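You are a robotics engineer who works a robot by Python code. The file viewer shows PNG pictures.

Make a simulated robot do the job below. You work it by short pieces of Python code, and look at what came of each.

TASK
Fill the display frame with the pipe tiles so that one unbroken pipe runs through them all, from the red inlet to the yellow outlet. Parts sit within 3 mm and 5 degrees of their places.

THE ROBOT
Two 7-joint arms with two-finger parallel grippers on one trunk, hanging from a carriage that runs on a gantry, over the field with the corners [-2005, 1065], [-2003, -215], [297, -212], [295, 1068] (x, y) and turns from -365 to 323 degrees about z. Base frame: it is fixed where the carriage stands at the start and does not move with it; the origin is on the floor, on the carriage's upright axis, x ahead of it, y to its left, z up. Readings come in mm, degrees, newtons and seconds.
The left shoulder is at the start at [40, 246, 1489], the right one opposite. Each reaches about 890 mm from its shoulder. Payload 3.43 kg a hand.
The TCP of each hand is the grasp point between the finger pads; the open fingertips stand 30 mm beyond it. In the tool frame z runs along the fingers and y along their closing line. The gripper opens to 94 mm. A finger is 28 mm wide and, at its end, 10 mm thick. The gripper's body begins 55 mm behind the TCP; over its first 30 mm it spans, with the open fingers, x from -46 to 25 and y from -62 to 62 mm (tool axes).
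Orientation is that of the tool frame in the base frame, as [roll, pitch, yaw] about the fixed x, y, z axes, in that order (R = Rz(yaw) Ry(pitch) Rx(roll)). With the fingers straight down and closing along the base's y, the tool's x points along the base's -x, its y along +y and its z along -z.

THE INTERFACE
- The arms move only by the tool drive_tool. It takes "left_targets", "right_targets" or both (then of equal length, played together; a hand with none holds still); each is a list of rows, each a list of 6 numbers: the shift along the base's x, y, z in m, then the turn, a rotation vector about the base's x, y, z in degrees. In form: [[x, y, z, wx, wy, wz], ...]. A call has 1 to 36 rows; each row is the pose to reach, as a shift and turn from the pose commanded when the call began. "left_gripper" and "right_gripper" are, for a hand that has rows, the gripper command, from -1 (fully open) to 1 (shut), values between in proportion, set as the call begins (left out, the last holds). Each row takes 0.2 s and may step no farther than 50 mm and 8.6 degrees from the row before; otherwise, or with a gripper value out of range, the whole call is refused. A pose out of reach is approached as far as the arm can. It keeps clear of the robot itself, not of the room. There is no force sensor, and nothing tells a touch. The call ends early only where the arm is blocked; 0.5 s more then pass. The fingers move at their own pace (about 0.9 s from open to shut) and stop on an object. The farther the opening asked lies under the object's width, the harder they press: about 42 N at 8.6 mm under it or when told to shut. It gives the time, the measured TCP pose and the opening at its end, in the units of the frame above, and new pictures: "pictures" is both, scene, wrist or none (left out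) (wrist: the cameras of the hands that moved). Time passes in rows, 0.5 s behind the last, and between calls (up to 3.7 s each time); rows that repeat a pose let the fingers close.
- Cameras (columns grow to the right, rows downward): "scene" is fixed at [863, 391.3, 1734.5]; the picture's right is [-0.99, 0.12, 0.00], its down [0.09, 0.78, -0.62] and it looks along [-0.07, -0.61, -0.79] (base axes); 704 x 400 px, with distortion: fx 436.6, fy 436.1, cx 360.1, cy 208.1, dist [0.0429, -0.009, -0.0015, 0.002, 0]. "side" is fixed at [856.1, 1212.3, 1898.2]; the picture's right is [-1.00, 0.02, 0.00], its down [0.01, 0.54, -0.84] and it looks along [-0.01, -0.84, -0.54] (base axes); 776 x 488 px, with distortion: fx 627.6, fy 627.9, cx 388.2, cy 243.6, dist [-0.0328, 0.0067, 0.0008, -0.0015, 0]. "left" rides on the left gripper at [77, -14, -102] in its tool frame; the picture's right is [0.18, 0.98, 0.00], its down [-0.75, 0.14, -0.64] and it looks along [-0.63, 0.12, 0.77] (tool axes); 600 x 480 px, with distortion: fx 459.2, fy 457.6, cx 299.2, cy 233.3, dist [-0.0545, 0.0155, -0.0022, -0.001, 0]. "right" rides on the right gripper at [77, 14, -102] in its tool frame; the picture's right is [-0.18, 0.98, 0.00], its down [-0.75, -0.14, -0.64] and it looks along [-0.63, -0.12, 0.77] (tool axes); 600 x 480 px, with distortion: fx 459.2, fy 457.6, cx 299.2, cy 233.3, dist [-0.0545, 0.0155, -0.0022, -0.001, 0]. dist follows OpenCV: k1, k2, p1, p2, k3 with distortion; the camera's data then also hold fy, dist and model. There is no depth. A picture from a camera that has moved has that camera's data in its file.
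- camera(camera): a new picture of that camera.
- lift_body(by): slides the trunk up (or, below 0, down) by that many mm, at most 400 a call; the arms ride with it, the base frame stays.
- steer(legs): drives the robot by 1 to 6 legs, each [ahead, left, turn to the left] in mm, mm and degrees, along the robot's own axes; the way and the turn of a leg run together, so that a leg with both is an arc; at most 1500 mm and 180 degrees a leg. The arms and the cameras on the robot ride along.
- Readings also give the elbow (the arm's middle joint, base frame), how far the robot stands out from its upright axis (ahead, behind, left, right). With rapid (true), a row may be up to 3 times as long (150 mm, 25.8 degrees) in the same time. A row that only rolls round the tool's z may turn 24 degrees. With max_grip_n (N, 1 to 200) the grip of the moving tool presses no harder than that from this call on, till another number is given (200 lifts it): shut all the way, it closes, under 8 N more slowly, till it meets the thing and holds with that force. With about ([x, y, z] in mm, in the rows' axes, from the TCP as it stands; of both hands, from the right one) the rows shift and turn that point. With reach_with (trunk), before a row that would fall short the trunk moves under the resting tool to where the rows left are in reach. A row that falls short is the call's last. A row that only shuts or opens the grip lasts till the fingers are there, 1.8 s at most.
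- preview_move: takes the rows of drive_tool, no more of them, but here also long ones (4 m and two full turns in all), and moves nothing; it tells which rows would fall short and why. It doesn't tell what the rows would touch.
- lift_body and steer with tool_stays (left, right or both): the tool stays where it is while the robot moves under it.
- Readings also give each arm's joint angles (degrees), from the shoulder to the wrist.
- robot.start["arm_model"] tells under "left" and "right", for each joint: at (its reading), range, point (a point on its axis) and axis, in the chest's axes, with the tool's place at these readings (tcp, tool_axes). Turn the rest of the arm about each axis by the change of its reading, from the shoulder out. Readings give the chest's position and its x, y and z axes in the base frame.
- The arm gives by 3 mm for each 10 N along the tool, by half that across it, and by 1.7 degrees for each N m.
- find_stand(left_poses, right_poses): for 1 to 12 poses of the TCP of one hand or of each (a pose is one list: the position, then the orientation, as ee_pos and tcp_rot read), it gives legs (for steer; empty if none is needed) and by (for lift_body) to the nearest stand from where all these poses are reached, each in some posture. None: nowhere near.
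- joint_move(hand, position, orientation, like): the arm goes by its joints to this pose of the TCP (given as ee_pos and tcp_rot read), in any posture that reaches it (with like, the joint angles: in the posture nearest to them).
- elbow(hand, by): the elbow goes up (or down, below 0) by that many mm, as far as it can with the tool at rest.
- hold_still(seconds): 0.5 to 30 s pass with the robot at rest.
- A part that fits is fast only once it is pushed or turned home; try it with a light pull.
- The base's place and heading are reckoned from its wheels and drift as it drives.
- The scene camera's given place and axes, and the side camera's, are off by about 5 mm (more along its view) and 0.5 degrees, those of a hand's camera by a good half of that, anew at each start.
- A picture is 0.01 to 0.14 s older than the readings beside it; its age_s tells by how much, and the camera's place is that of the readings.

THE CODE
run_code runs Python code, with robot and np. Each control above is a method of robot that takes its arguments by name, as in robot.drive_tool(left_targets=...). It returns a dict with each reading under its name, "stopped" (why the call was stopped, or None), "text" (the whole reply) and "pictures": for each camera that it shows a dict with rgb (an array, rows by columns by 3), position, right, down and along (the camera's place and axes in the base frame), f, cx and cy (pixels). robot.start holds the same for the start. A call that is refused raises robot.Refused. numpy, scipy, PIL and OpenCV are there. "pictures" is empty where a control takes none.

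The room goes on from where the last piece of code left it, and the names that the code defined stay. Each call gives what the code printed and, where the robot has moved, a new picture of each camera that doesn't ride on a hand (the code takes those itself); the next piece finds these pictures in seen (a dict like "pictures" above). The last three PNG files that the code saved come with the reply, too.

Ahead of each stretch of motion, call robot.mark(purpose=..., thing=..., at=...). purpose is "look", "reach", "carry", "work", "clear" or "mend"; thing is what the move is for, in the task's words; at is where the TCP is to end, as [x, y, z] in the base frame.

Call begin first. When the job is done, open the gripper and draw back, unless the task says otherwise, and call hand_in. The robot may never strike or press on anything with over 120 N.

Request:
begin()

```text
The code runs in /workdir/runs/start0.
t: 0.0
left_ee_pos: [456.4, 84.2, 1056.5]
left_tcp_rot: [180.0, 0.0, -180.0]
left_width: 94.3
left_joint angles: [10.3, -2.9, -22.6, 97.7, 4.3, -108.4, 18.6]
left_elbow: [130.0, 218.7, 1163.8]
right_ee_pos: [437.5, -307.7, 999.7]
right_tcp_rot: [180.0, 0.0, -180.0]
right_width: 94.2
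right_joint angles: [36.7, 46.0, -51.6, 88.8, -83.6, -33.8, 118.6]
right_elbow: [207.5, -471.8, 1294.1]
trunk travel left (down, up): [-642.0, 139.0]
robot x, y, heading: [-2.6, 0.1, -0.1]
stands out: [517.0, 94.0, 307.0, 556.0]
chest position: [0.6, 0.2, 1489.1]
chest axes: [[1.0, 0.0, 0.0], [0.0, 1.0, 0.0], [0.0, 0.0, 1.0]]
at 0 s; pictures: scene, side
```

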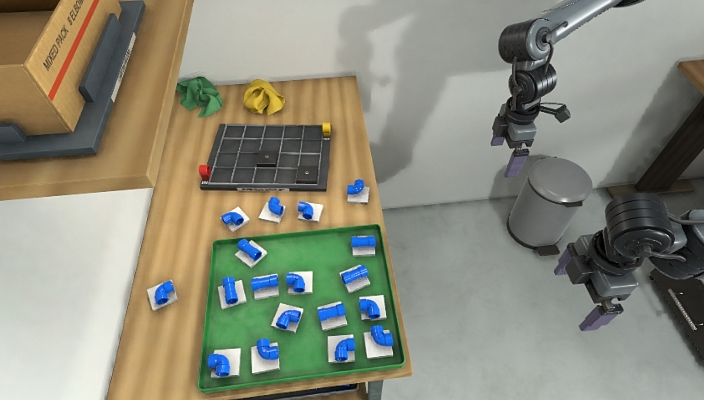

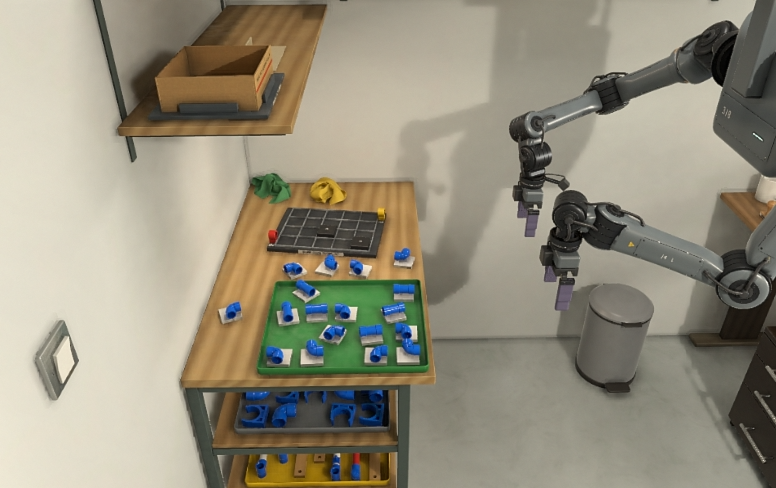

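```python
import numpy as np, cv2, json
from PIL import Image
print(robot.start.keys())
print(robot.start['text'])
print(robot.start['arm_model'])
for k,p in robot.start['pictures'].items():
    print(k,{a:(b if a!='rgb' else b.shape) for a,b in p.items()})
P=robot.start['pictures']
def crop(p,x0,y0,x1,y1,s,name):
    im=Image.fromarray(p['rgb']).crop((x0,y0,x1,y1)).resize(((x1-x0)*s,(y1-y0)*s),Image.BICUBIC); im.save(name)
crop(P['scene'],180,100,400,240,6,'a.png')
crop(P['scene'],130,210,420,400,5,'b.png')
crop(P['side'],200,170,450,400,5,'c.png')
```

```text
dict_keys(['stopped', 'text', 't', 'left_ee_pos', 'left_tcp_rot', 'left_width', 'left_joint angles', 'left_elbow', 'right_ee_pos', 'right_tcp_rot', 'right_width', 'right_joint angles', 'right_elbow', 'trunk travel left (down, up)', 'robot x, y, heading', 'stands out', 'chest position', 'chest axes', 'pictures', 'arm_model'])
t: 0.0
left_ee_pos: [456.4, 84.2, 1056.5]
left_tcp_rot: [180.0, 0.0, -180.0]
left_width: 94.3
left_joint angles: [10.3, -2.9, -22.6, 97.7, 4.3, -108.4, 18.6]
left_elbow: [130.0, 218.7, 1163.8]
right_ee_pos: [437.5, -307.7, 999.7]
right_tcp_rot: [180.0, 0.0, -180.0]
right_width: 94.2
right_joint angles: [36.7, 46.0, -51.6, 88.8, -83.6, -33.8, 118.6]
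right_elbow: [207.5, -471.8, 1294.1]
trunk travel left (down, up): [-642.0, 139.0]
robot x, y, heading: [-2.6, 0.1, -0.1]
stands out: [517.0, 94.0, 307.0, 556.0]
chest position: [0.6, 0.2, 1489.1]
chest axes: [[1.0, 0.0, 0.0], [0.0, 1.0, 0.0], [0.0, 0.0, 1.0]]
{'left': {'at': [10.34, -2.85, -22.63, 97.74, 4.34, -108.44, 18.65], 'range': [[-66.0, 170.0], [-23.0, 147.0], [-147.0, 147.0], [2.0, 144.0], [-84.0, 84.0], [-115.0, 115.0], [-172.0, 172.0]], 'point': [[40.0, 173.2, 0.0], [40.0, 246.2, 0.0], [58.2, 241.1, -99.8], [129.0, 217.3, -327.1], [385.3, 108.2, -267.5], [455.5, 84.5, -242.8], [455.5, 84.5, -297.8]], 'axis': [[0.0, -1.0, 0.0], [0.9837, 0.0, 0.1796], [-0.1793, 0.0497, 0.9825], [-0.3868, -0.9218, -0.0239], [-0.2996, 0.1011, 0.9487], [-0.3197, -0.9475, 0.0], [0.0001, 0.0, 1.0]], 'slides': [False, False, False, False, False, False, False], 'tcp': [455.5, 84.5, -432.8], 'tool_axes': [[-1.0, 0.0, 0.0001], [0.0, 1.0, 0.0], [-0.0001, 0.0, -1.0]]}, 'right': {'at': [36.72, 45.97, -51.63, 88.79, -83.59, -33.76, 118.55], 'range': [[-66.0, 170.0], [-23.0, 147.0], [-147.0, 147.0], [2.0, 144.0], [-84.0, 84.0], [-115.0, 115.0], [-172.0, 172.0]], 'point': [[40.0, -173.2, 0.0], [40.0, -246.2, 0.0], [82.2, -319.3, -56.6], [206.9, -472.7, -191.2], [458.0, -345.7, -234.8], [437.3, -307.6, -299.8], [437.3, -307.6, -354.8]], 'axis': [[0.0, -1.0, 0.0], [-0.8015, 0.0, -0.5979], [0.4156, -0.719, -0.5571], [0.3615, -0.4315, 0.8265], [0.3978, -0.7304, -0.5552], [0.8783, 0.4781, 0.0004], [0.0006, -0.0003, -1.0]], 'slides': [False, False, False, False, False, False, False], 'tcp': [437.4, -307.6, -489.8], 'tool_axes': [[-1.0, -0.0002, -0.0006], [-0.0002, 1.0, -0.0003], [0.0006, -0.0003, -1.0]]}}
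scene {'position': array([ 863. ,  391.3, 1734.5]), 'right': array([-0.9933,  0.116 ,  0.    ]), 'down': array([ 0.0914,  0.7826, -0.6158]), 'along': array([-0.0714, -0.6116, -0.7879]), 'f': 436.6, 'cx': 360.1, 'cy': 208.1, 'fy': 436.1, 'dist': array([ 0.0429, -0.009 , -0.0015,  0.002 ,  0.    ]), 'model': 'radial', 'age_s': 0.039, 'rgb': (400, 704, 3)}
right {'position': array([ 358.8, -293.2, 1101.2]), 'right': array([0.183 , 0.9831, 0.0011]), 'down': array([ 0.7529, -0.1409,  0.6428]), 'along': array([ 0.6321, -0.1168, -0.7661]), 'f': 459.2, 'cx': 299.2, 'cy': 233.3, 'fy': 457.6, 'dist': array([-0.0545,  0.0155, -0.0022, -0.001 ,  0.    ]), 'model': 'radial', 'age_s': 0.035, 'rgb': (480, 600, 3)}
left {'position': array([ 379.9,   71.4, 1159.2]), 'right': array([-1.846e-01,  9.828e-01,  6.000e-04]), 'down': array([0.753 , 0.1411, 0.6427]), 'along': array([ 0.6316,  0.1192, -0.7661]), 'f': 459.2, 'cx': 299.2, 'cy': 233.3, 'fy': 457.6, 'dist': array([-0.0545,  0.0155, -0.0022, -0.001 ,  0.    ]), 'model': 'radial', 'age_s': 0.05, 'rgb': (480, 600, 3)}
side {'position': array([ 856.1, 1212.3, 1898.2]), 'right': array([-0.9999,  0.0169,  0.    ]), 'down': array([ 0.0092,  0.5423, -0.8401]), 'along': array([-0.0142, -0.84  , -0.5424]), 'f': 627.6, 'cx': 388.2, 'cy': 243.6, 'fy': 627.9, 'dist': array([-0.0328,  0.0067,  0.0008, -0.0015,  0.    ]), 'model': 'radial', 'age_s': 0.037, 'rgb': (488, 776, 3)}
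at 0 s; pictures: a.png, b.png, c.png
```

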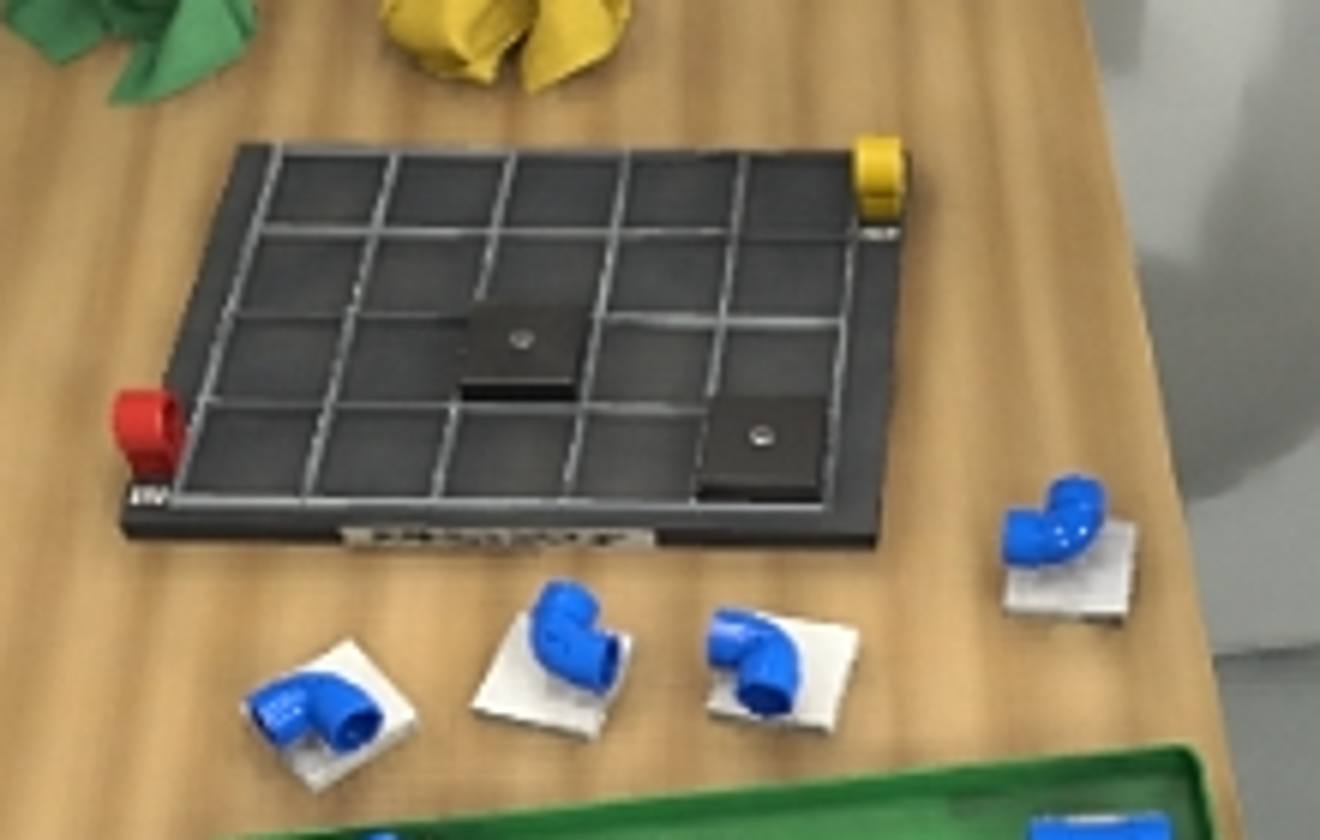

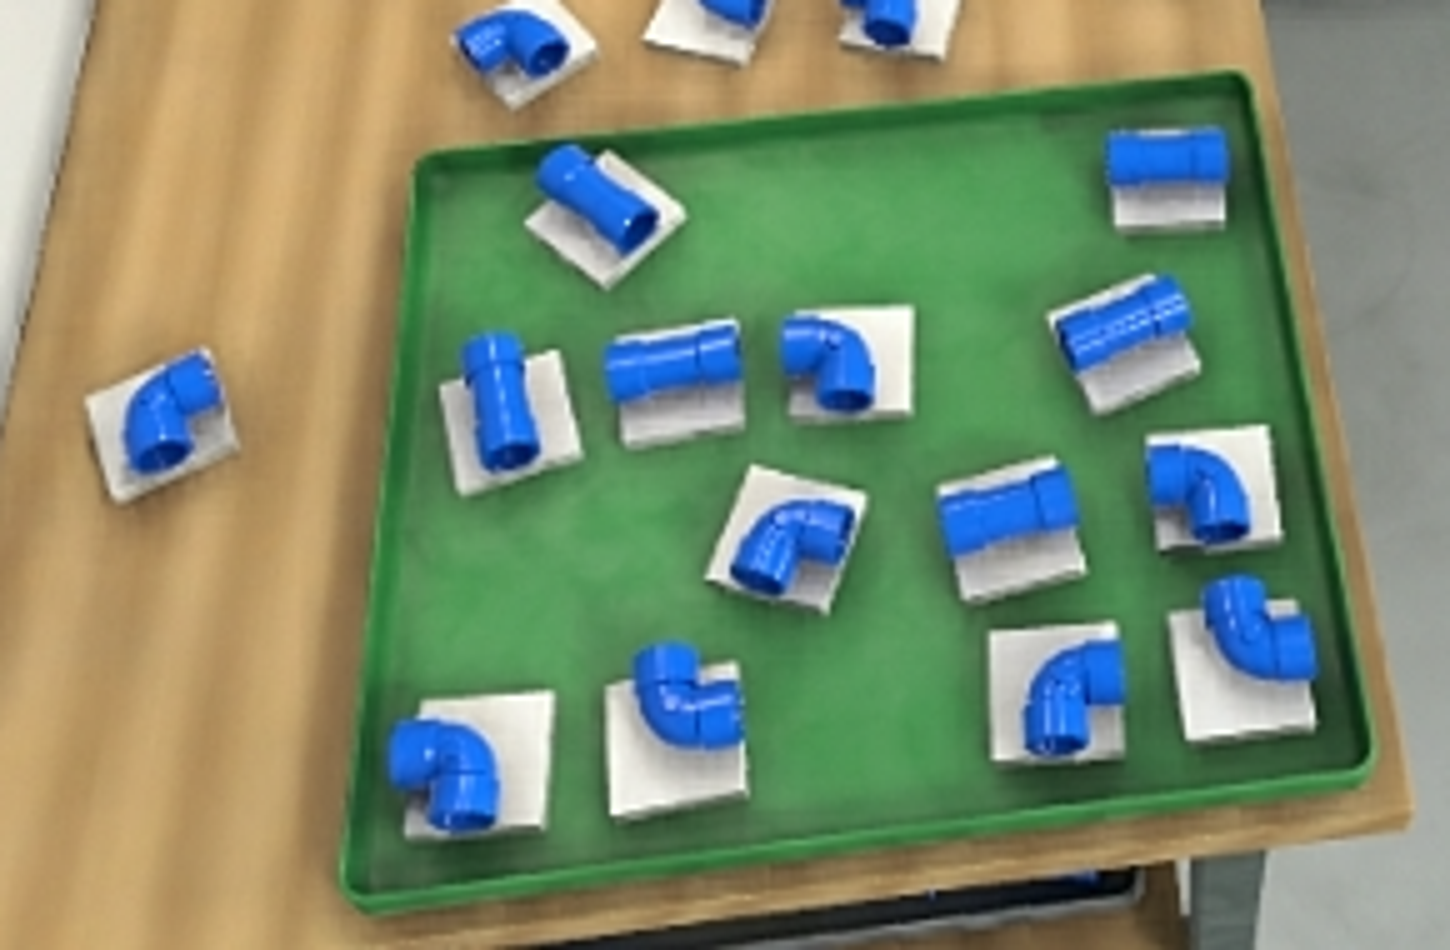

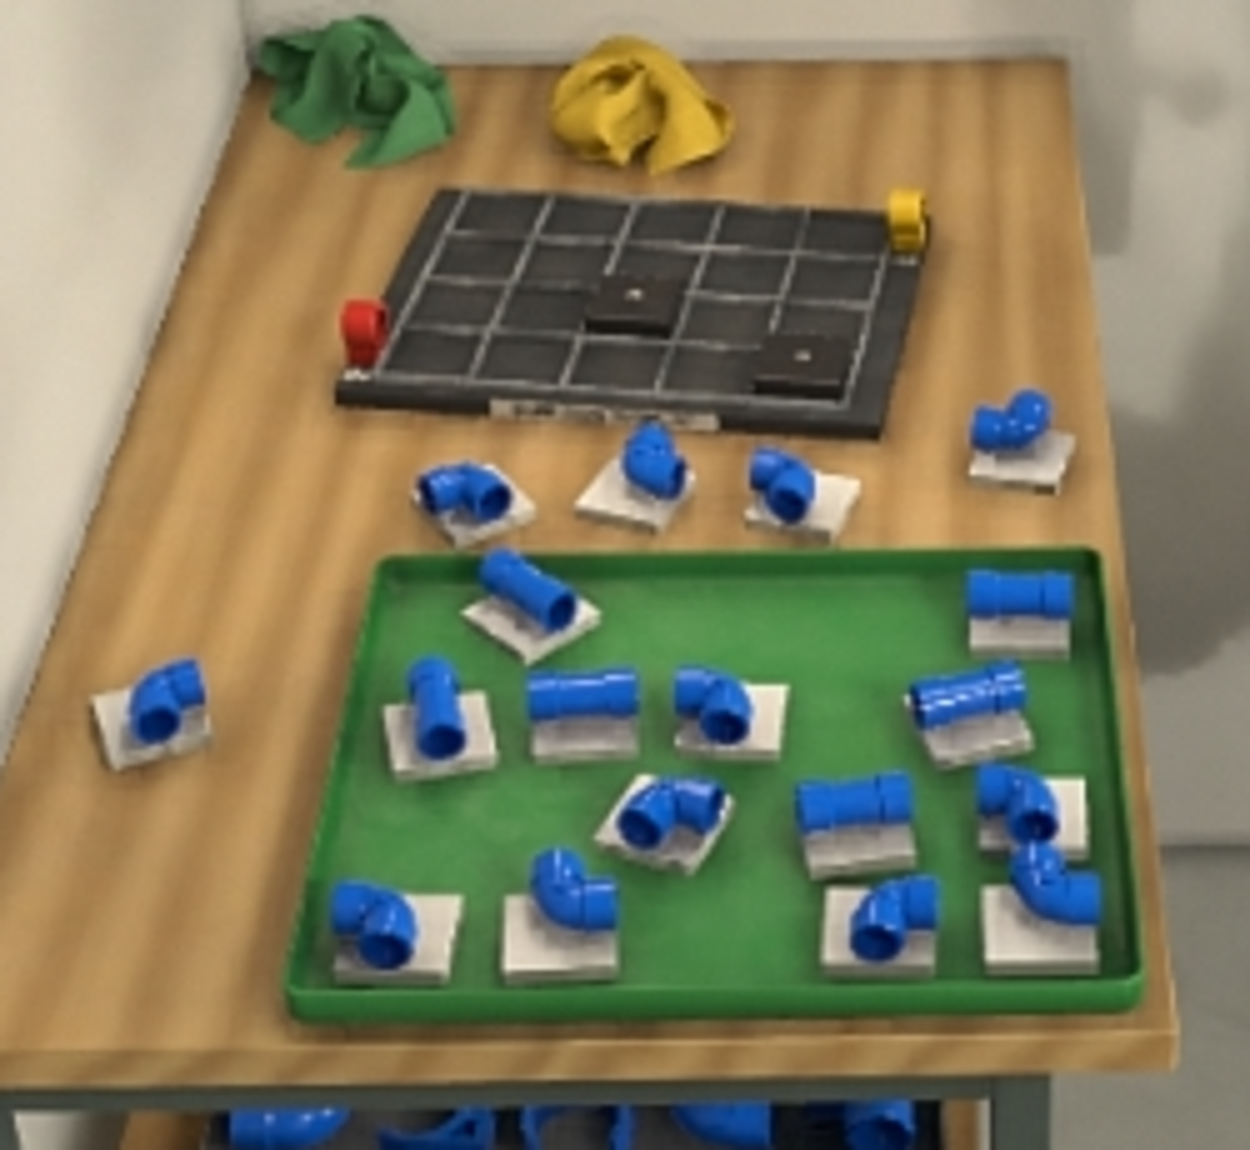

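```python
def Kmat(p): return np.array([[p['f'],0,p['cx']],[0,p['fy'],p['cy']],[0,0,1.]])
def Rcw(p): return np.array([p['right'],p['down'],p['along']],float)
def ray(p,uv):
    uv=np.array(uv,float).reshape(-1,1,2)
    n=cv2.undistortPoints(uv,Kmat(p),np.array(p['dist'],float)).reshape(-1,2)
    d=np.c_[n,np.ones(len(n))]@Rcw(p)
    return d/np.linalg.norm(d,axis=1,keepdims=True)
def onz(p,uv,z):
    d=ray(p,uv); o=np.array(p['position'],float)
    return o+d*((z-o[2])/d[:,2])[:,None]
def proj(p,X):
    X=np.array(X,float).reshape(-1,3)
    c=(X-p['position'])@Rcw(p).T
    x=c[:,0]/c[:,2]; y=c[:,1]/c[:,2]; k1,k2,p1,p2,k3=p['dist']
    r2=x*x+y*y; g=1+k1*r2+k2*r2**2+k3*r2**3
    xd=x*g+2*p1*x*y+p2*(r2+2*x*x); yd=y*g+p1*(r2+2*y*y)+2*p2*x*y
    return np.c_[p['f']*xd+p['cx'],p['fy']*yd+p['cy']]
def tri(ps,uvs):
    A=np.zeros((3,3));b=np.zeros(3)
    for p,uv in zip(ps,uvs):
        d=ray(p,uv)[0];M=np.eye(3)-np.outer(d,d);A+=M;b+=M@p['position']
    X=np.linalg.solve(A,b)
    return X,[np.round(proj(p,X)[0]-uv,1) for p,uv in zip(ps,uvs)]
sa=lambda x,y:(180+x/6-.5,100+y/6-.5)
sb=lambda x,y:(130+x/5-.5,210+y/5-.5)
sc=lambda x,y:(200+x/5-.5,170+y/5-.5)
S=[P['scene'],P['side']]
pts={'gridTL':(sa(278,150),sc(466,195)),'gridBL':(sa(175,497),sc(377,372)),'gridBR':(sa(826,507),sc(848,404)),'screw1':(sa(521,339),sc(635,293)),'screw2':(sa(762,435),sc(803,355)),
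'red':(sa(146,415),sc(363,320)),'yel':(sa(879,160),sc(906,212)),'benchcorner':(sb(1410,815),sc(1175,1035)),'trayc':(sb(1243,75),sc(1095,550)),'tilec':(sb(612,815),sc(503,972)),'tilec2':(sb(553,692),sc(462,897)),
'shelfc':((154,186),(292,127)),'benchfar':((356,75),(414,182))}
for k,(a,b) in pts.items(): print(k,*[np.round(v,1) for v in tri(S,[np.array(a),np.array(b)])])
# solve
blocked={(2,2),(3,4)}
sols=[]
def dfs(path):
    if len(path)==18:
        if path[-1]==(0,4): sols.append(list(path))
        return
    r,c=path[-1]
    for dr,dc in((0,1),(1,0),(0,-1),(-1,0)):
        n=(r+dr,c+dc)
        if 0<=n[0]<4 and 0<=n[1]<5 and n not in blocked and n not in path: dfs(path+[n])
dfs([(3,0)])
for s in sols:
    f=[(3,-1)]+s+[(0,5)]
    st=sum(1 for i in range(1,19) if f[i-1][0]==f[i+1][0] or f[i-1][1]==f[i+1][1])
    print(st,s)
Image.fromarray(np.hstack([P['left']['rgb'],P['right']['rgb']])).save('a.png')
crop(P['side'],100,0,360,160,4,'b.png')
```

```text
gridTL [1159.2 -706.5  809.6] [[ 0.3  0.1]
 [-0.3 -0.1]]
gridBL [1184.4 -450.1  827.7] [[ 0.   0. ]
 [-0.1 -0. ]]
gridBR [ 888.2 -412.4  825.1] [[ 0.1 -0. ]
 [-0.1  0. ]]
screw1 [1026.4 -521.9  840.3] [[ 0.   0. ]
 [-0.1 -0. ]]
screw2 [ 915.7 -448.4  838.4] [[-0.2  0. ]
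 [ 0.2  0. ]]
red [1197.5 -490.4  841.2] [[ 0.1  0. ]
 [-0.1 -0. ]]
yel [ 849.2 -639.5  831.1] [[-0.4  0. ]
 [ 0.3 -0. ]]
benchcorner [724.3 113.5 804.7] [[-0.5  0.1]
 [ 0.4 -0.1]]
trayc [ 742.4 -254.9  826.6] [[-0.5  0.1]
 [ 0.4 -0.1]]
tilec [1051.2   79.4  818.5] [[-0.7  0. ]
 [ 0.5  0.1]]
tilec2 [1077.7   24.9  818.3] [[-0.5  0. ]
 [ 0.3  0.1]]
shelfc [1011.8  126.7 1452.2] [[-3.9 -1.2]
 [ 1.5  0.9]]
benchfar [ 719.4 -965.   776.1] [[ 0.1 -0. ]
 [-0.1  0. ]]
10 [(3, 0), (3, 1), (3, 2), (3, 3), (2, 3), (2, 4), (1, 4), (1, 3), (1, 2), (1, 1), (2, 1), (2, 0), (1, 0), (0, 0), (0, 1), (0, 2), (0, 3), (0, 4)]
8 [(3, 0), (2, 0), (2, 1), (3, 1), (3, 2), (3, 3), (2, 3), (2, 4), (1, 4), (1, 3), (1, 2), (1, 1), (1, 0), (0, 0), (0, 1), (0, 2), (0, 3), (0, 4)]
8 [(3, 0), (2, 0), (1, 0), (0, 0), (0, 1), (0, 2), (0, 3), (1, 3), (1, 2), (1, 1), (2, 1), (3, 1), (3, 2), (3, 3), (2, 3), (2, 4), (1, 4), (0, 4)]
6 [(3, 0), (2, 0), (1, 0), (0, 0), (0, 1), (0, 2), (1, 2), (1, 1), (2, 1), (3, 1), (3, 2), (3, 3), (2, 3), (2, 4), (1, 4), (1, 3), (0, 3), (0, 4)]
8 [(3, 0), (2, 0), (1, 0), (0, 0), (0, 1), (1, 1), (2, 1), (3, 1), (3, 2), (3, 3), (2, 3), (2, 4), (1, 4), (1, 3), (1, 2), (0, 2), (0, 3), (0, 4)]
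at 0 s; pictures: a.png, b.png
```

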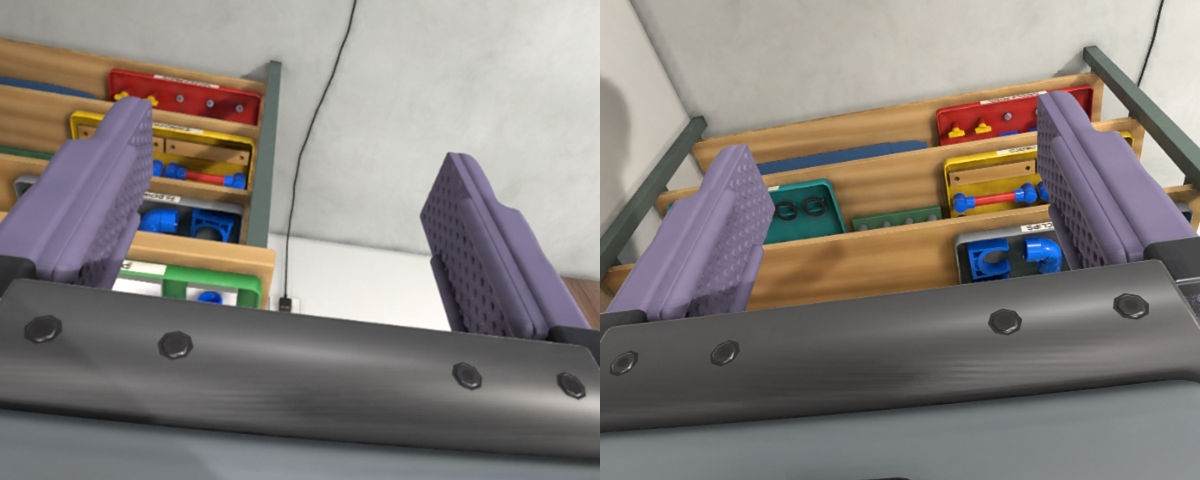

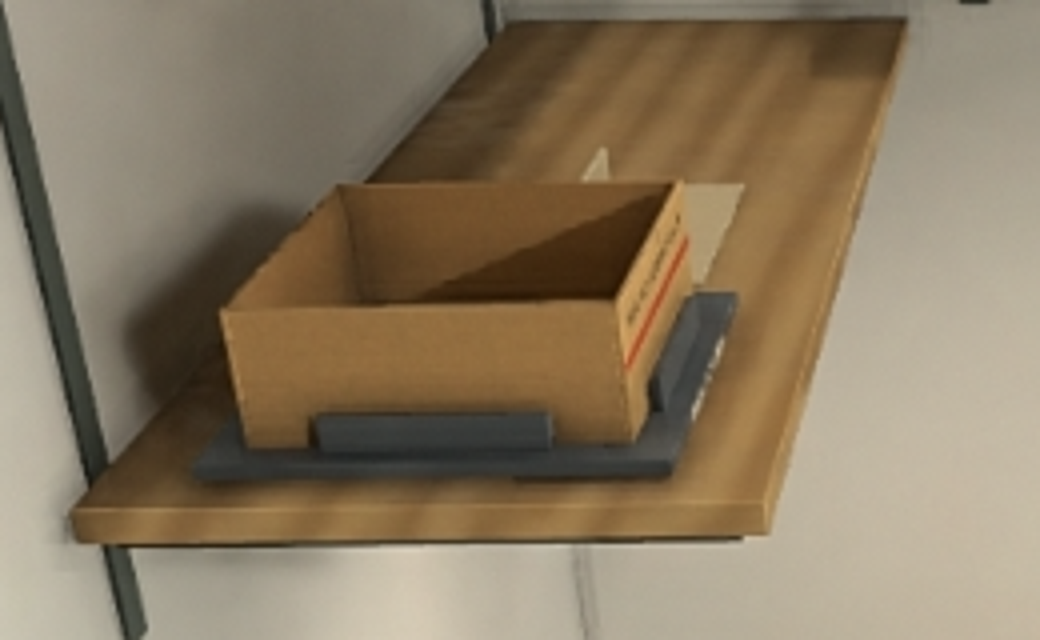

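```python
def ortho(p,x0,x1,y0,y1,z,s):
    # image: columns = -x (as the scene camera), rows = +y
    xs=np.arange(x1,x0,-1/s); ys=np.arange(y0,y1,1/s)
    X,Y=np.meshgrid(xs,ys)
    uv=proj(p,np.c_[X.ravel(),Y.ravel(),np.full(X.size,z)]).astype(np.float32)
    return cv2.remap(p['rgb'],uv[:,0].reshape(X.shape),uv[:,1].reshape(X.shape),cv2.INTER_CUBIC)
Image.fromarray(ortho(P['scene'],700,1340,-420,120,818,2)).save('a.png')
Image.fromarray(ortho(P['scene'],700,1340,-800,-260,822,2)).save('b.png')
crop(P['side'],250,240,430,330,8,'c.png')
```

```text
at 0 s; pictures: a.png, b.png, c.png
```

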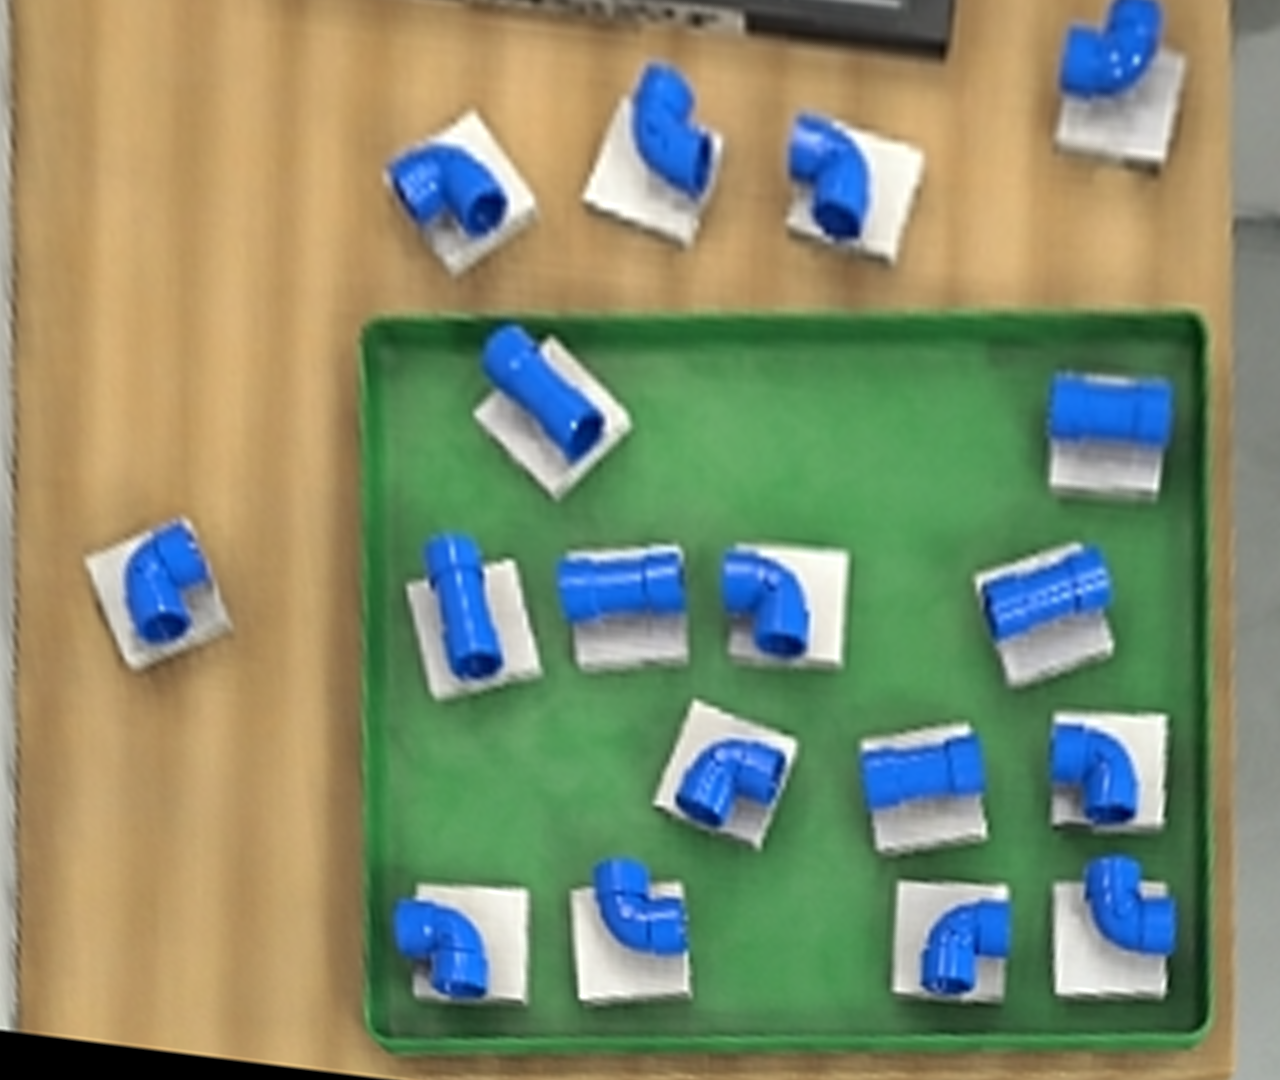

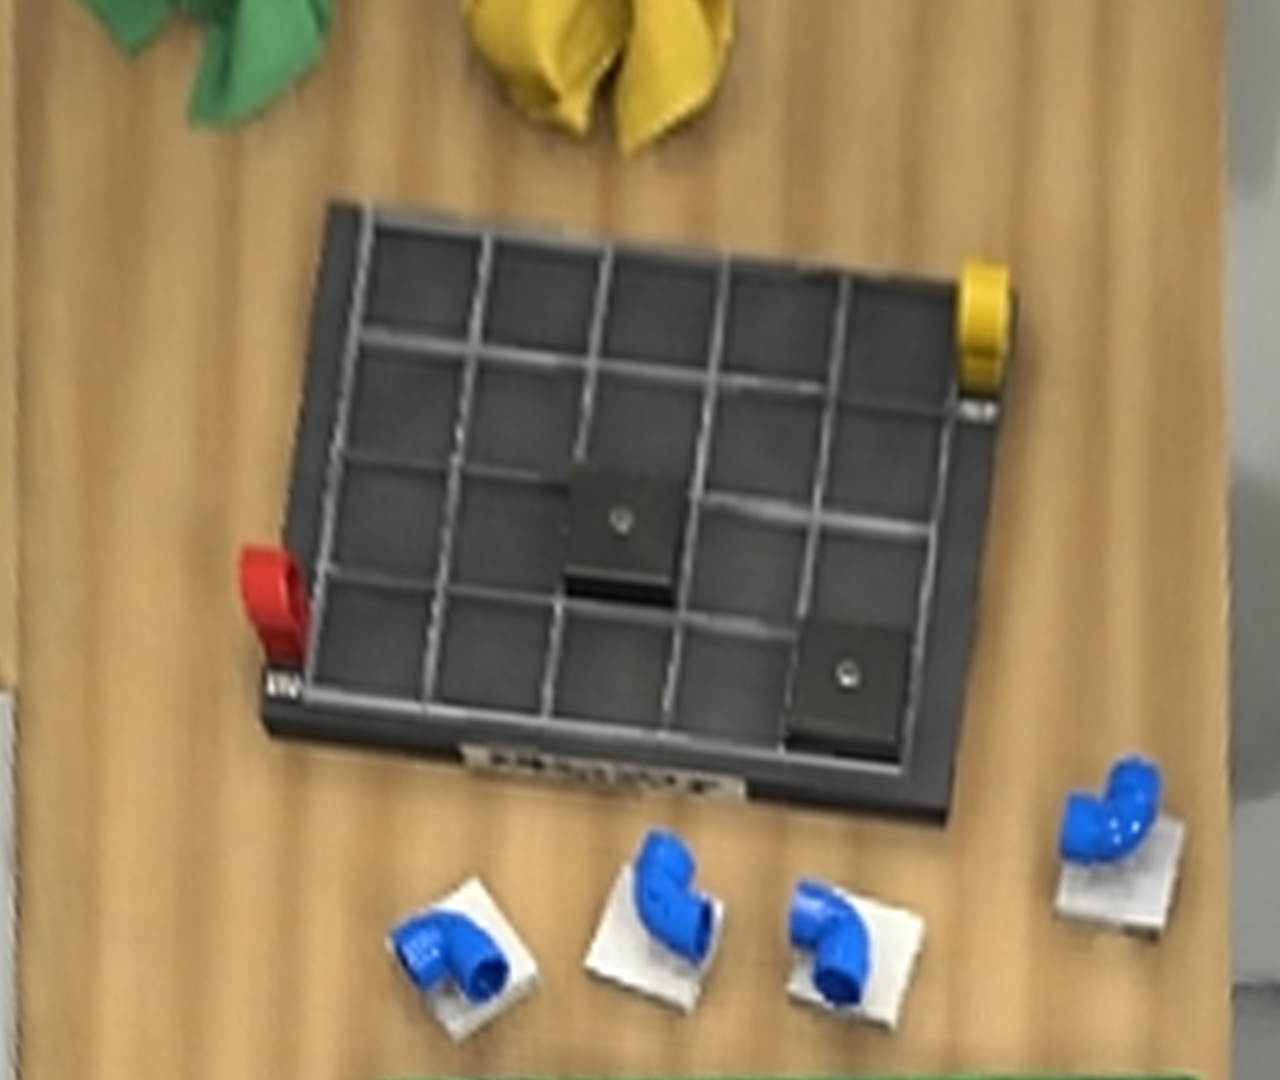

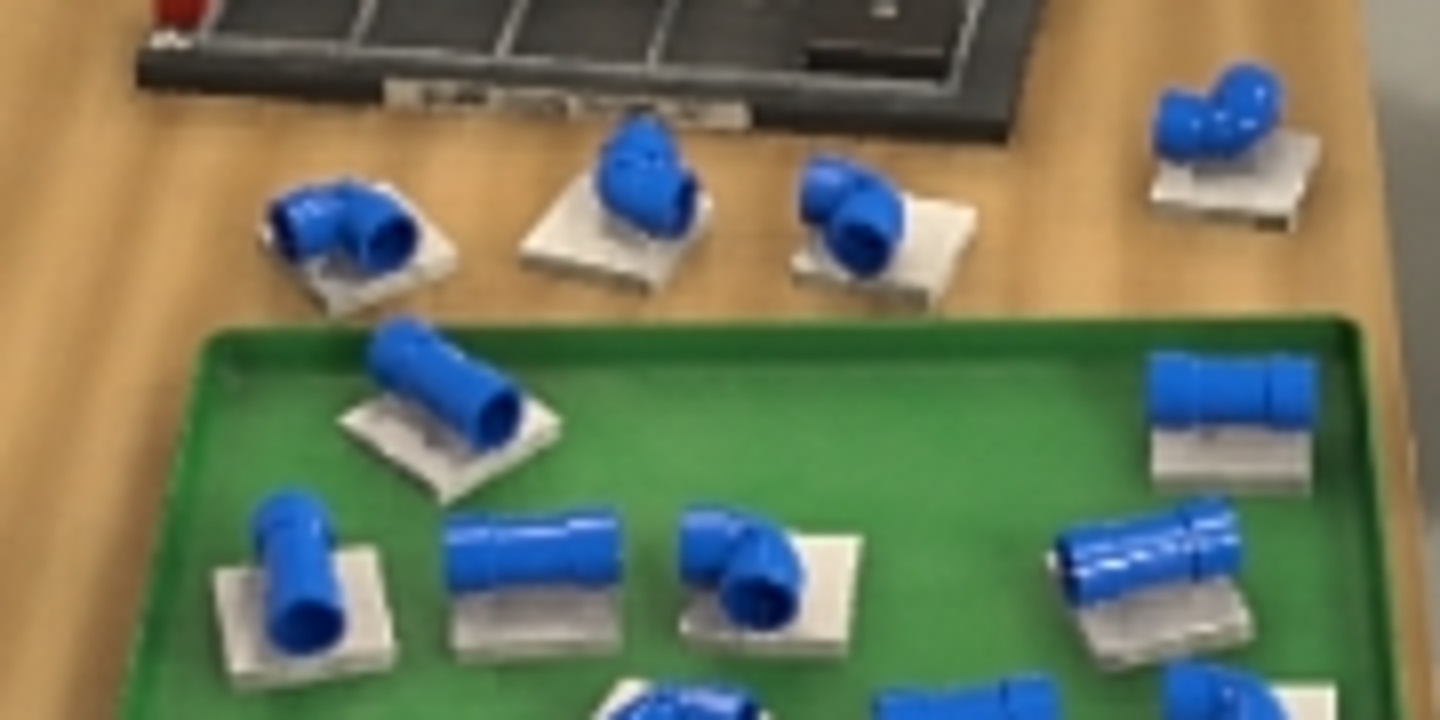

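```python
from scipy.spatial.transform import Rotation as Rot
from scipy.optimize import least_squares
AM=robot.start['arm_model']['right']
Q0=np.array(AM['at']);QR=np.array(AM['range']);PT=np.array(AM['point']);AX=np.array(AM['axis']);AX/=np.linalg.norm(AX,axis=1,keepdims=True)
T0=np.array(AM['tcp']);R0=np.array(AM['tool_axes']).T
def rodr(a,t):
    K=np.array([[0,-a[2],a[1]],[a[2],0,-a[0]],[-a[1],a[0],0]]);return np.eye(3)+np.sin(t)*K+(1-np.cos(t))*K@K
def fk(q):
    R=np.eye(3);t=np.zeros(3);pts=[]
    for i in range(7):
        pts.append(R@PT[i]+t)
        Ri=rodr(AX[i],np.radians(q[i]-Q0[i])); t=t+R@(PT[i]-Ri@PT[i]); R=R@Ri
    return R@T0+t,R@R0,np.array(pts)
print(np.round(fk(np.zeros(7))[2],1),np.round(fk(np.zeros(7))[0],1),np.round(fk(np.zeros(7))[1],2))
def Rz(a): return rodr([0,0,1],np.radians(a))
def Rtool(yaw,tilt=0):
    # yaw: direction the camera looks along (camera sits on the opposite side); tilt>0: fingers point towards yaw
    return Rz(yaw)@rodr([0,1,0],np.radians(-tilt))@np.diag([-1.,1,-1])
def ik(p,R,chest,head,q0,w=0.02):
    pc=Rz(-head)@(np.array(p)-chest);Rc=Rz(-head)@R
    def f(q):
        a,b,_=fk(q);return np.r_[a-pc,200*Rot.from_matrix(b@Rc.T).as_rotvec(),w*(q-q0)]
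    r=least_squares(f,np.clip(q0,QR[:,0]+3.1,QR[:,1]-3.1),bounds=(QR[:,0]+3,QR[:,1]-3))
    return r.x,np.linalg.norm(r.fun[:6]),Rz(head)@fk(r.x)[2][3]+chest
tests={'c00':((1099,-653,855),-7,0),'c10':((1136,-597,855),-97,0),'c10b':((1136,-597,855),83,0),'c30':((1147,-507,855),83,0),'E5':((1232,-135,855),22,20),'E9':((1104,80,855),-90,0),'E9b':((1134,50,855),0,0),'E4':((775,-400,855),80,0),'S2':((786,-202,855),0,0),'c04':((890,-627,855),-7,0)}
for head in (40,55,70):
  for cz in (1100,1200):
    print('head',head,'z',cz)
    for k,(p,y,t) in tests.items():
        q,e,el=ik(p,Rtool(y,t),np.array([295,-212,cz]),head,Q0)
        print('  ',k,np.round(q),round(e,1),np.round(el))
r=robot.preview_move(right_targets=[[0.1,0,0,0,0,0]]);print(r)
```

```text
[[  40.  -173.2    0. ]
 [  40.  -246.2    0. ]
 [  40.  -246.2 -101.6]
 [  71.3 -246.3 -338.7]
 [  40.  -246.2 -621.7]
 [  40.  -246.2 -699.9]
 [  40.  -246.2 -754.9]] [  40.  -246.1 -889.9] [[-1. -0.  0.]
 [-0.  1.  0.]
 [-0.  0. -1.]]
head 40 z 1100
   c00 [-59. 119. -17.  37. -26.  66. 140.] 0.1 [ 791. -511. 1154.]
   c10 [ 70.  61.  18.  10. -34. -90. 108.] 0.1 [ 797. -504. 1074.]
   c10b [  98.   59. -144.   14.  -72.   45.   11.] 28.5 [ 812. -465. 1103.]
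   c30 [  99.   52. -144.   17.  -73.   45.   19.] 20.5 [ 820. -425. 1109.]
   E5 [ 78.  22.   6.  10.  -0. -66.  -5.] 16.1 [ 807. -274. 1067.]
   E9 [ 80.   4.   1.  10.  -0. -81. 126.] 49.8 [ 757. -174. 1073.]
   E9b [ 80.   7.   1.  10.  -0. -80.  33.] 55.4 [ 768. -189. 1073.]
   E4 [ 51. 107. -53. 138. -81.   6.  85.] 0.0 [ 660. -659. 1163.]
   S2 [ 106.   70. -106.  120.  -81.   10.  169.] 55.3 [ 790. -520. 1131.]
   c04 [ 60. 116. -73.  96. -79.  11. 120.] 0.0 [ 612. -683. 1168.]
head 40 z 1200
   c00 [ 51.  63.  31.   9. -31. -80.  11.] 0.1 [ 779. -530. 1131.]
   c10 [ 58.  55.  27.  10.  -1. -82.  79.] 2.5 [ 798. -483. 1125.]
   c10b [  76.   55. -144.    7.  -48.   60.   31.] 21.7 [ 806. -455. 1124.]
   c30 [ 60.  51.  19.  11. -30. -81. -67.] 0.2 [ 805. -458. 1125.]
   E5 [ 70.  21.   9.  10.  -0. -56.  -5.] 29.4 [ 799. -276. 1119.]
   E9 [ 72.   4.   1.  10.  -0. -71. 126.] 60.7 [ 752. -178. 1128.]
   E9b [ 72.   7.   2.  10.  -0. -70.  33.] 66.3 [ 762. -193. 1128.]
   E4 [ 38. 102. -63. 132. -66.  -9.  81.] 0.0 [ 689. -643. 1242.]
   S2 [ 61.  68. -72. 117. -81. -10. 169.] 37.3 [ 786. -517. 1134.]
   c04 [ 50. 111. -83.  94. -58.  11. 124.] 0.0 [ 642. -669. 1263.]
head 55 z 1100
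   c00 [-16. 104. -56.  35. -40.  63. 123.] 0.1 [ 813. -486. 1151.]
   c10 [ 39.  81.  48.   5. -49. -87. 117.] 0.0 [ 817. -486. 1090.]
   c10b [-33. 109. -49.  39. -17.  66.  59.] 0.1 [ 825. -457. 1161.]
   c30 [-36. 115. -37.  49. -27.  59.  59.] 0.1 [ 832. -423. 1187.]
   E5 [ 75.  47.  -9.  14. -53. -61.  45.] 0.1 [ 855. -271. 1069.]
   E9 [ 80.  20.   4.  10.  -0. -89. 125.] 5.7 [ 800. -129. 1073.]
   E9b [ 79.  24.   4.  10.  -0. -88.  31.] 12.2 [ 810. -146. 1073.]
   E4 [ 74. 133. -79. 141. -81.   8.  75.] 8.3 [ 627. -637. 1163.]
   S2 [ 69. 100. -69. 133. -81.   9. 169.] 55.8 [ 784. -534. 1121.]
   c04 [ 75. 136. -88.  94. -81.  10. 111.] 0.0 [ 606. -644. 1160.]
head 55 z 1200
   c00 [-46.  96. -36.  34. -16.  60. 143.] 0.2 [ 815. -489. 1195.]
   c10 [ 25.  73.  58.   5. -29. -78. 100.] 0.1 [ 818. -473. 1142.]
   c10b [-63. 102. -25.  35.  -3.  59.  70.] 5.5 [ 830. -461. 1200.]
   c30 [  79.   70. -144.   17.  -54.   57.   31.] 0.1 [ 848. -396. 1151.]
   E5 [ 63.  43.   3.  12. -32. -58.  26.] 0.2 [ 844. -262. 1118.]
   E9 [ 71.  20.   7.  10.  -0. -79. 125.] 16.5 [ 794. -133. 1126.]
   E9b [ 71.  23.   8.  10.  -0. -78.  31.] 23.0 [ 804. -149. 1126.]
   E4 [ 44. 125. -88. 137. -45.  -8.  74.] 0.0 [ 694. -585. 1323.]
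   S2 [-36.  77.  25. 129. -81. -13. 169.] 36.4 [ 783. -524. 1130.]
   c04 [  68.  131. -105.   93.  -57.   12.  117.] 0.0 [ 640. -632. 1266.]
head 70 z 1100
   c00 [  54.  108. -136.   29.  -27.   70.  129.] 0.1 [ 822. -447. 1131.]
   c10 [  73.   99. -109.    8.  -79.   35.  169.] 32.7 [ 849. -401. 1098.]
   c10b [  38.  105. -123.   32.  -17.   69.   53.] 0.1 [ 836. -422. 1139.]
   c30 [ 17. 109. -89.  45. -37.  59.  45.] 0.0 [ 843. -393. 1176.]
   E5 [ 69.  75. -44.  27. -75. -24.  81.] 0.1 [ 880. -264. 1081.]
   E9 [ 80.  44.   7.   5. -54. -89. 169.] 9.4 [ 847. -112. 1089.]
   E9b [  98.   43. -144.   19.  -73.   46.  142.] 15.8 [ 835.  -90. 1113.]
   E4 [ 67. 144. -86. 139. -81.   6.  76.] 50.5 [ 670. -557. 1200.]
   S2 [ 81. 126. -82. 141. -81.   9. 169.] 41.0 [ 754. -521. 1132.]
   c04 [  33.  144. -121.   97.  -14.   37.  133.] 0.0 [ 695. -478. 1309.]
head 70 z 1200
   c00 [  70.  109. -144.   37.  -28.   52.  128.] 19.3 [ 814. -459. 1208.]
   c10 [-62.  77.  40.   9. -71.  20. 169.] 37.2 [ 842. -408. 1153.]
   c10b [  60.  102. -144.   36.  -13.   57.   57.] 14.3 [ 836. -426. 1203.]
   c30 [  28.   99. -107.   41.  -20.   55.   58.] 0.0 [ 853. -392. 1215.]
   E5 [ 59.  70. -54.  22. -63.  -8.  83.] 0.1 [ 875. -244. 1145.]
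   E9 [ 65.  42.   9.  12. -52. -79. 169.] 0.0 [ 839. -116. 1122.]
   E9b [ 64.  44.  13.  12. -39. -81.  63.] 0.1 [ 845. -128. 1122.]
   E4 [  46.  143. -112.  137.  -30.   -6.   63.] 0.0 [ 688. -514. 1369.]
   S2 [ 104.  125. -117.  137.  -81.  -15.  169.] 22.5 [ 762. -510. 1145.]
   c04 [  64.  144. -121.   89.  -43.   22.  115.] 0.0 [ 666. -559. 1299.]
{'stopped': None, 'text': 'every row is in reach', 'every row is in reach': '', 'pictures': {}}
at 0 s; pictures: scene, side
```

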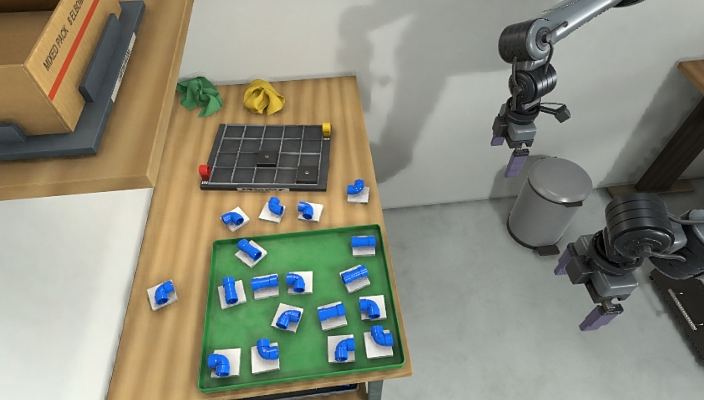

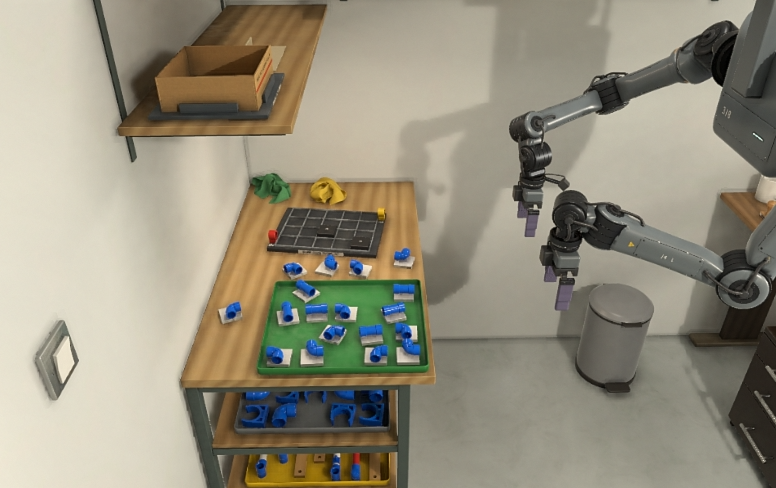

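```python
LOG=[]
ST=dict(robot.start)
def show(r):
    for k in ('stopped','t','right_ee_pos','right_tcp_rot','right_width','right_joint angles','right_elbow','robot x, y, heading','chest position'):
        if k in r: print(k,np.round(r[k],1) if k!='stopped' else r[k],end=' | ')
    print()
def snap(tag):
    r=robot.camera(camera='right');p=r['pictures']['right']
    p=dict(p);p['tag']=tag;p['tcp']=np.array(ST['right_ee_pos'],float);p['rot']=np.array(ST['right_tcp_rot'],float);p['width']=ST['right_width']
    LOG.append(p);return p
th=np.radians(56);V=np.array([[np.sin(th),-(1-np.cos(th))],[1-np.cos(th),np.sin(th)]])/th
a=np.linalg.solve(V,[294,-209]);print(a)
end=np.array([294,-209,0])+Rz(56)@np.array([437.5,-307.7,999.7])
robot.mark(purpose='reach',thing='elbow pipe tile in the tray',at=[float(v) for v in end])
r=robot.steer(legs=[[float(a[0]),float(a[1]),56.0]]);ST.update(r);print(r['text'])
p=snap('afterSteer');Image.fromarray(p['rgb']).resize((1200,960),Image.BICUBIC).save('a.png')
```

```text
[ 168.07765501 -335.76663829]
t: 3.1
left_ee_pos: [487.7, 212.5, 1056.1]
left_tcp_rot: [180.0, -0.1, -125.2]
left_width: 94.3
left_joint angles: [10.3, -2.8, -22.6, 97.7, 4.3, -108.4, 18.6]
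left_elbow: [190.5, 21.8, 1164.1]
right_ee_pos: [796.1, -28.0, 999.4]
right_tcp_rot: [-179.9, 0.0, -125.0]
right_width: 94.2
right_joint angles: [36.7, 46.0, -51.6, 88.8, -83.6, -33.8, 118.6]
right_elbow: [800.0, -313.3, 1298.3]
trunk travel left (down, up): [-642.0, 139.0]
robot x, y, heading: [295.5, -205.3, 54.5]
stands out: [518.0, 94.0, 307.0, 556.0]
chest position: [293.1, -209.1, 1488.8]
chest axes: [[0.5759, 0.8175, 0.0], [-0.8175, 0.5759, -0.0001], [-0.0001, 0.0, 1.0]]
at 3 s; pictures: scene, side, a.png
```

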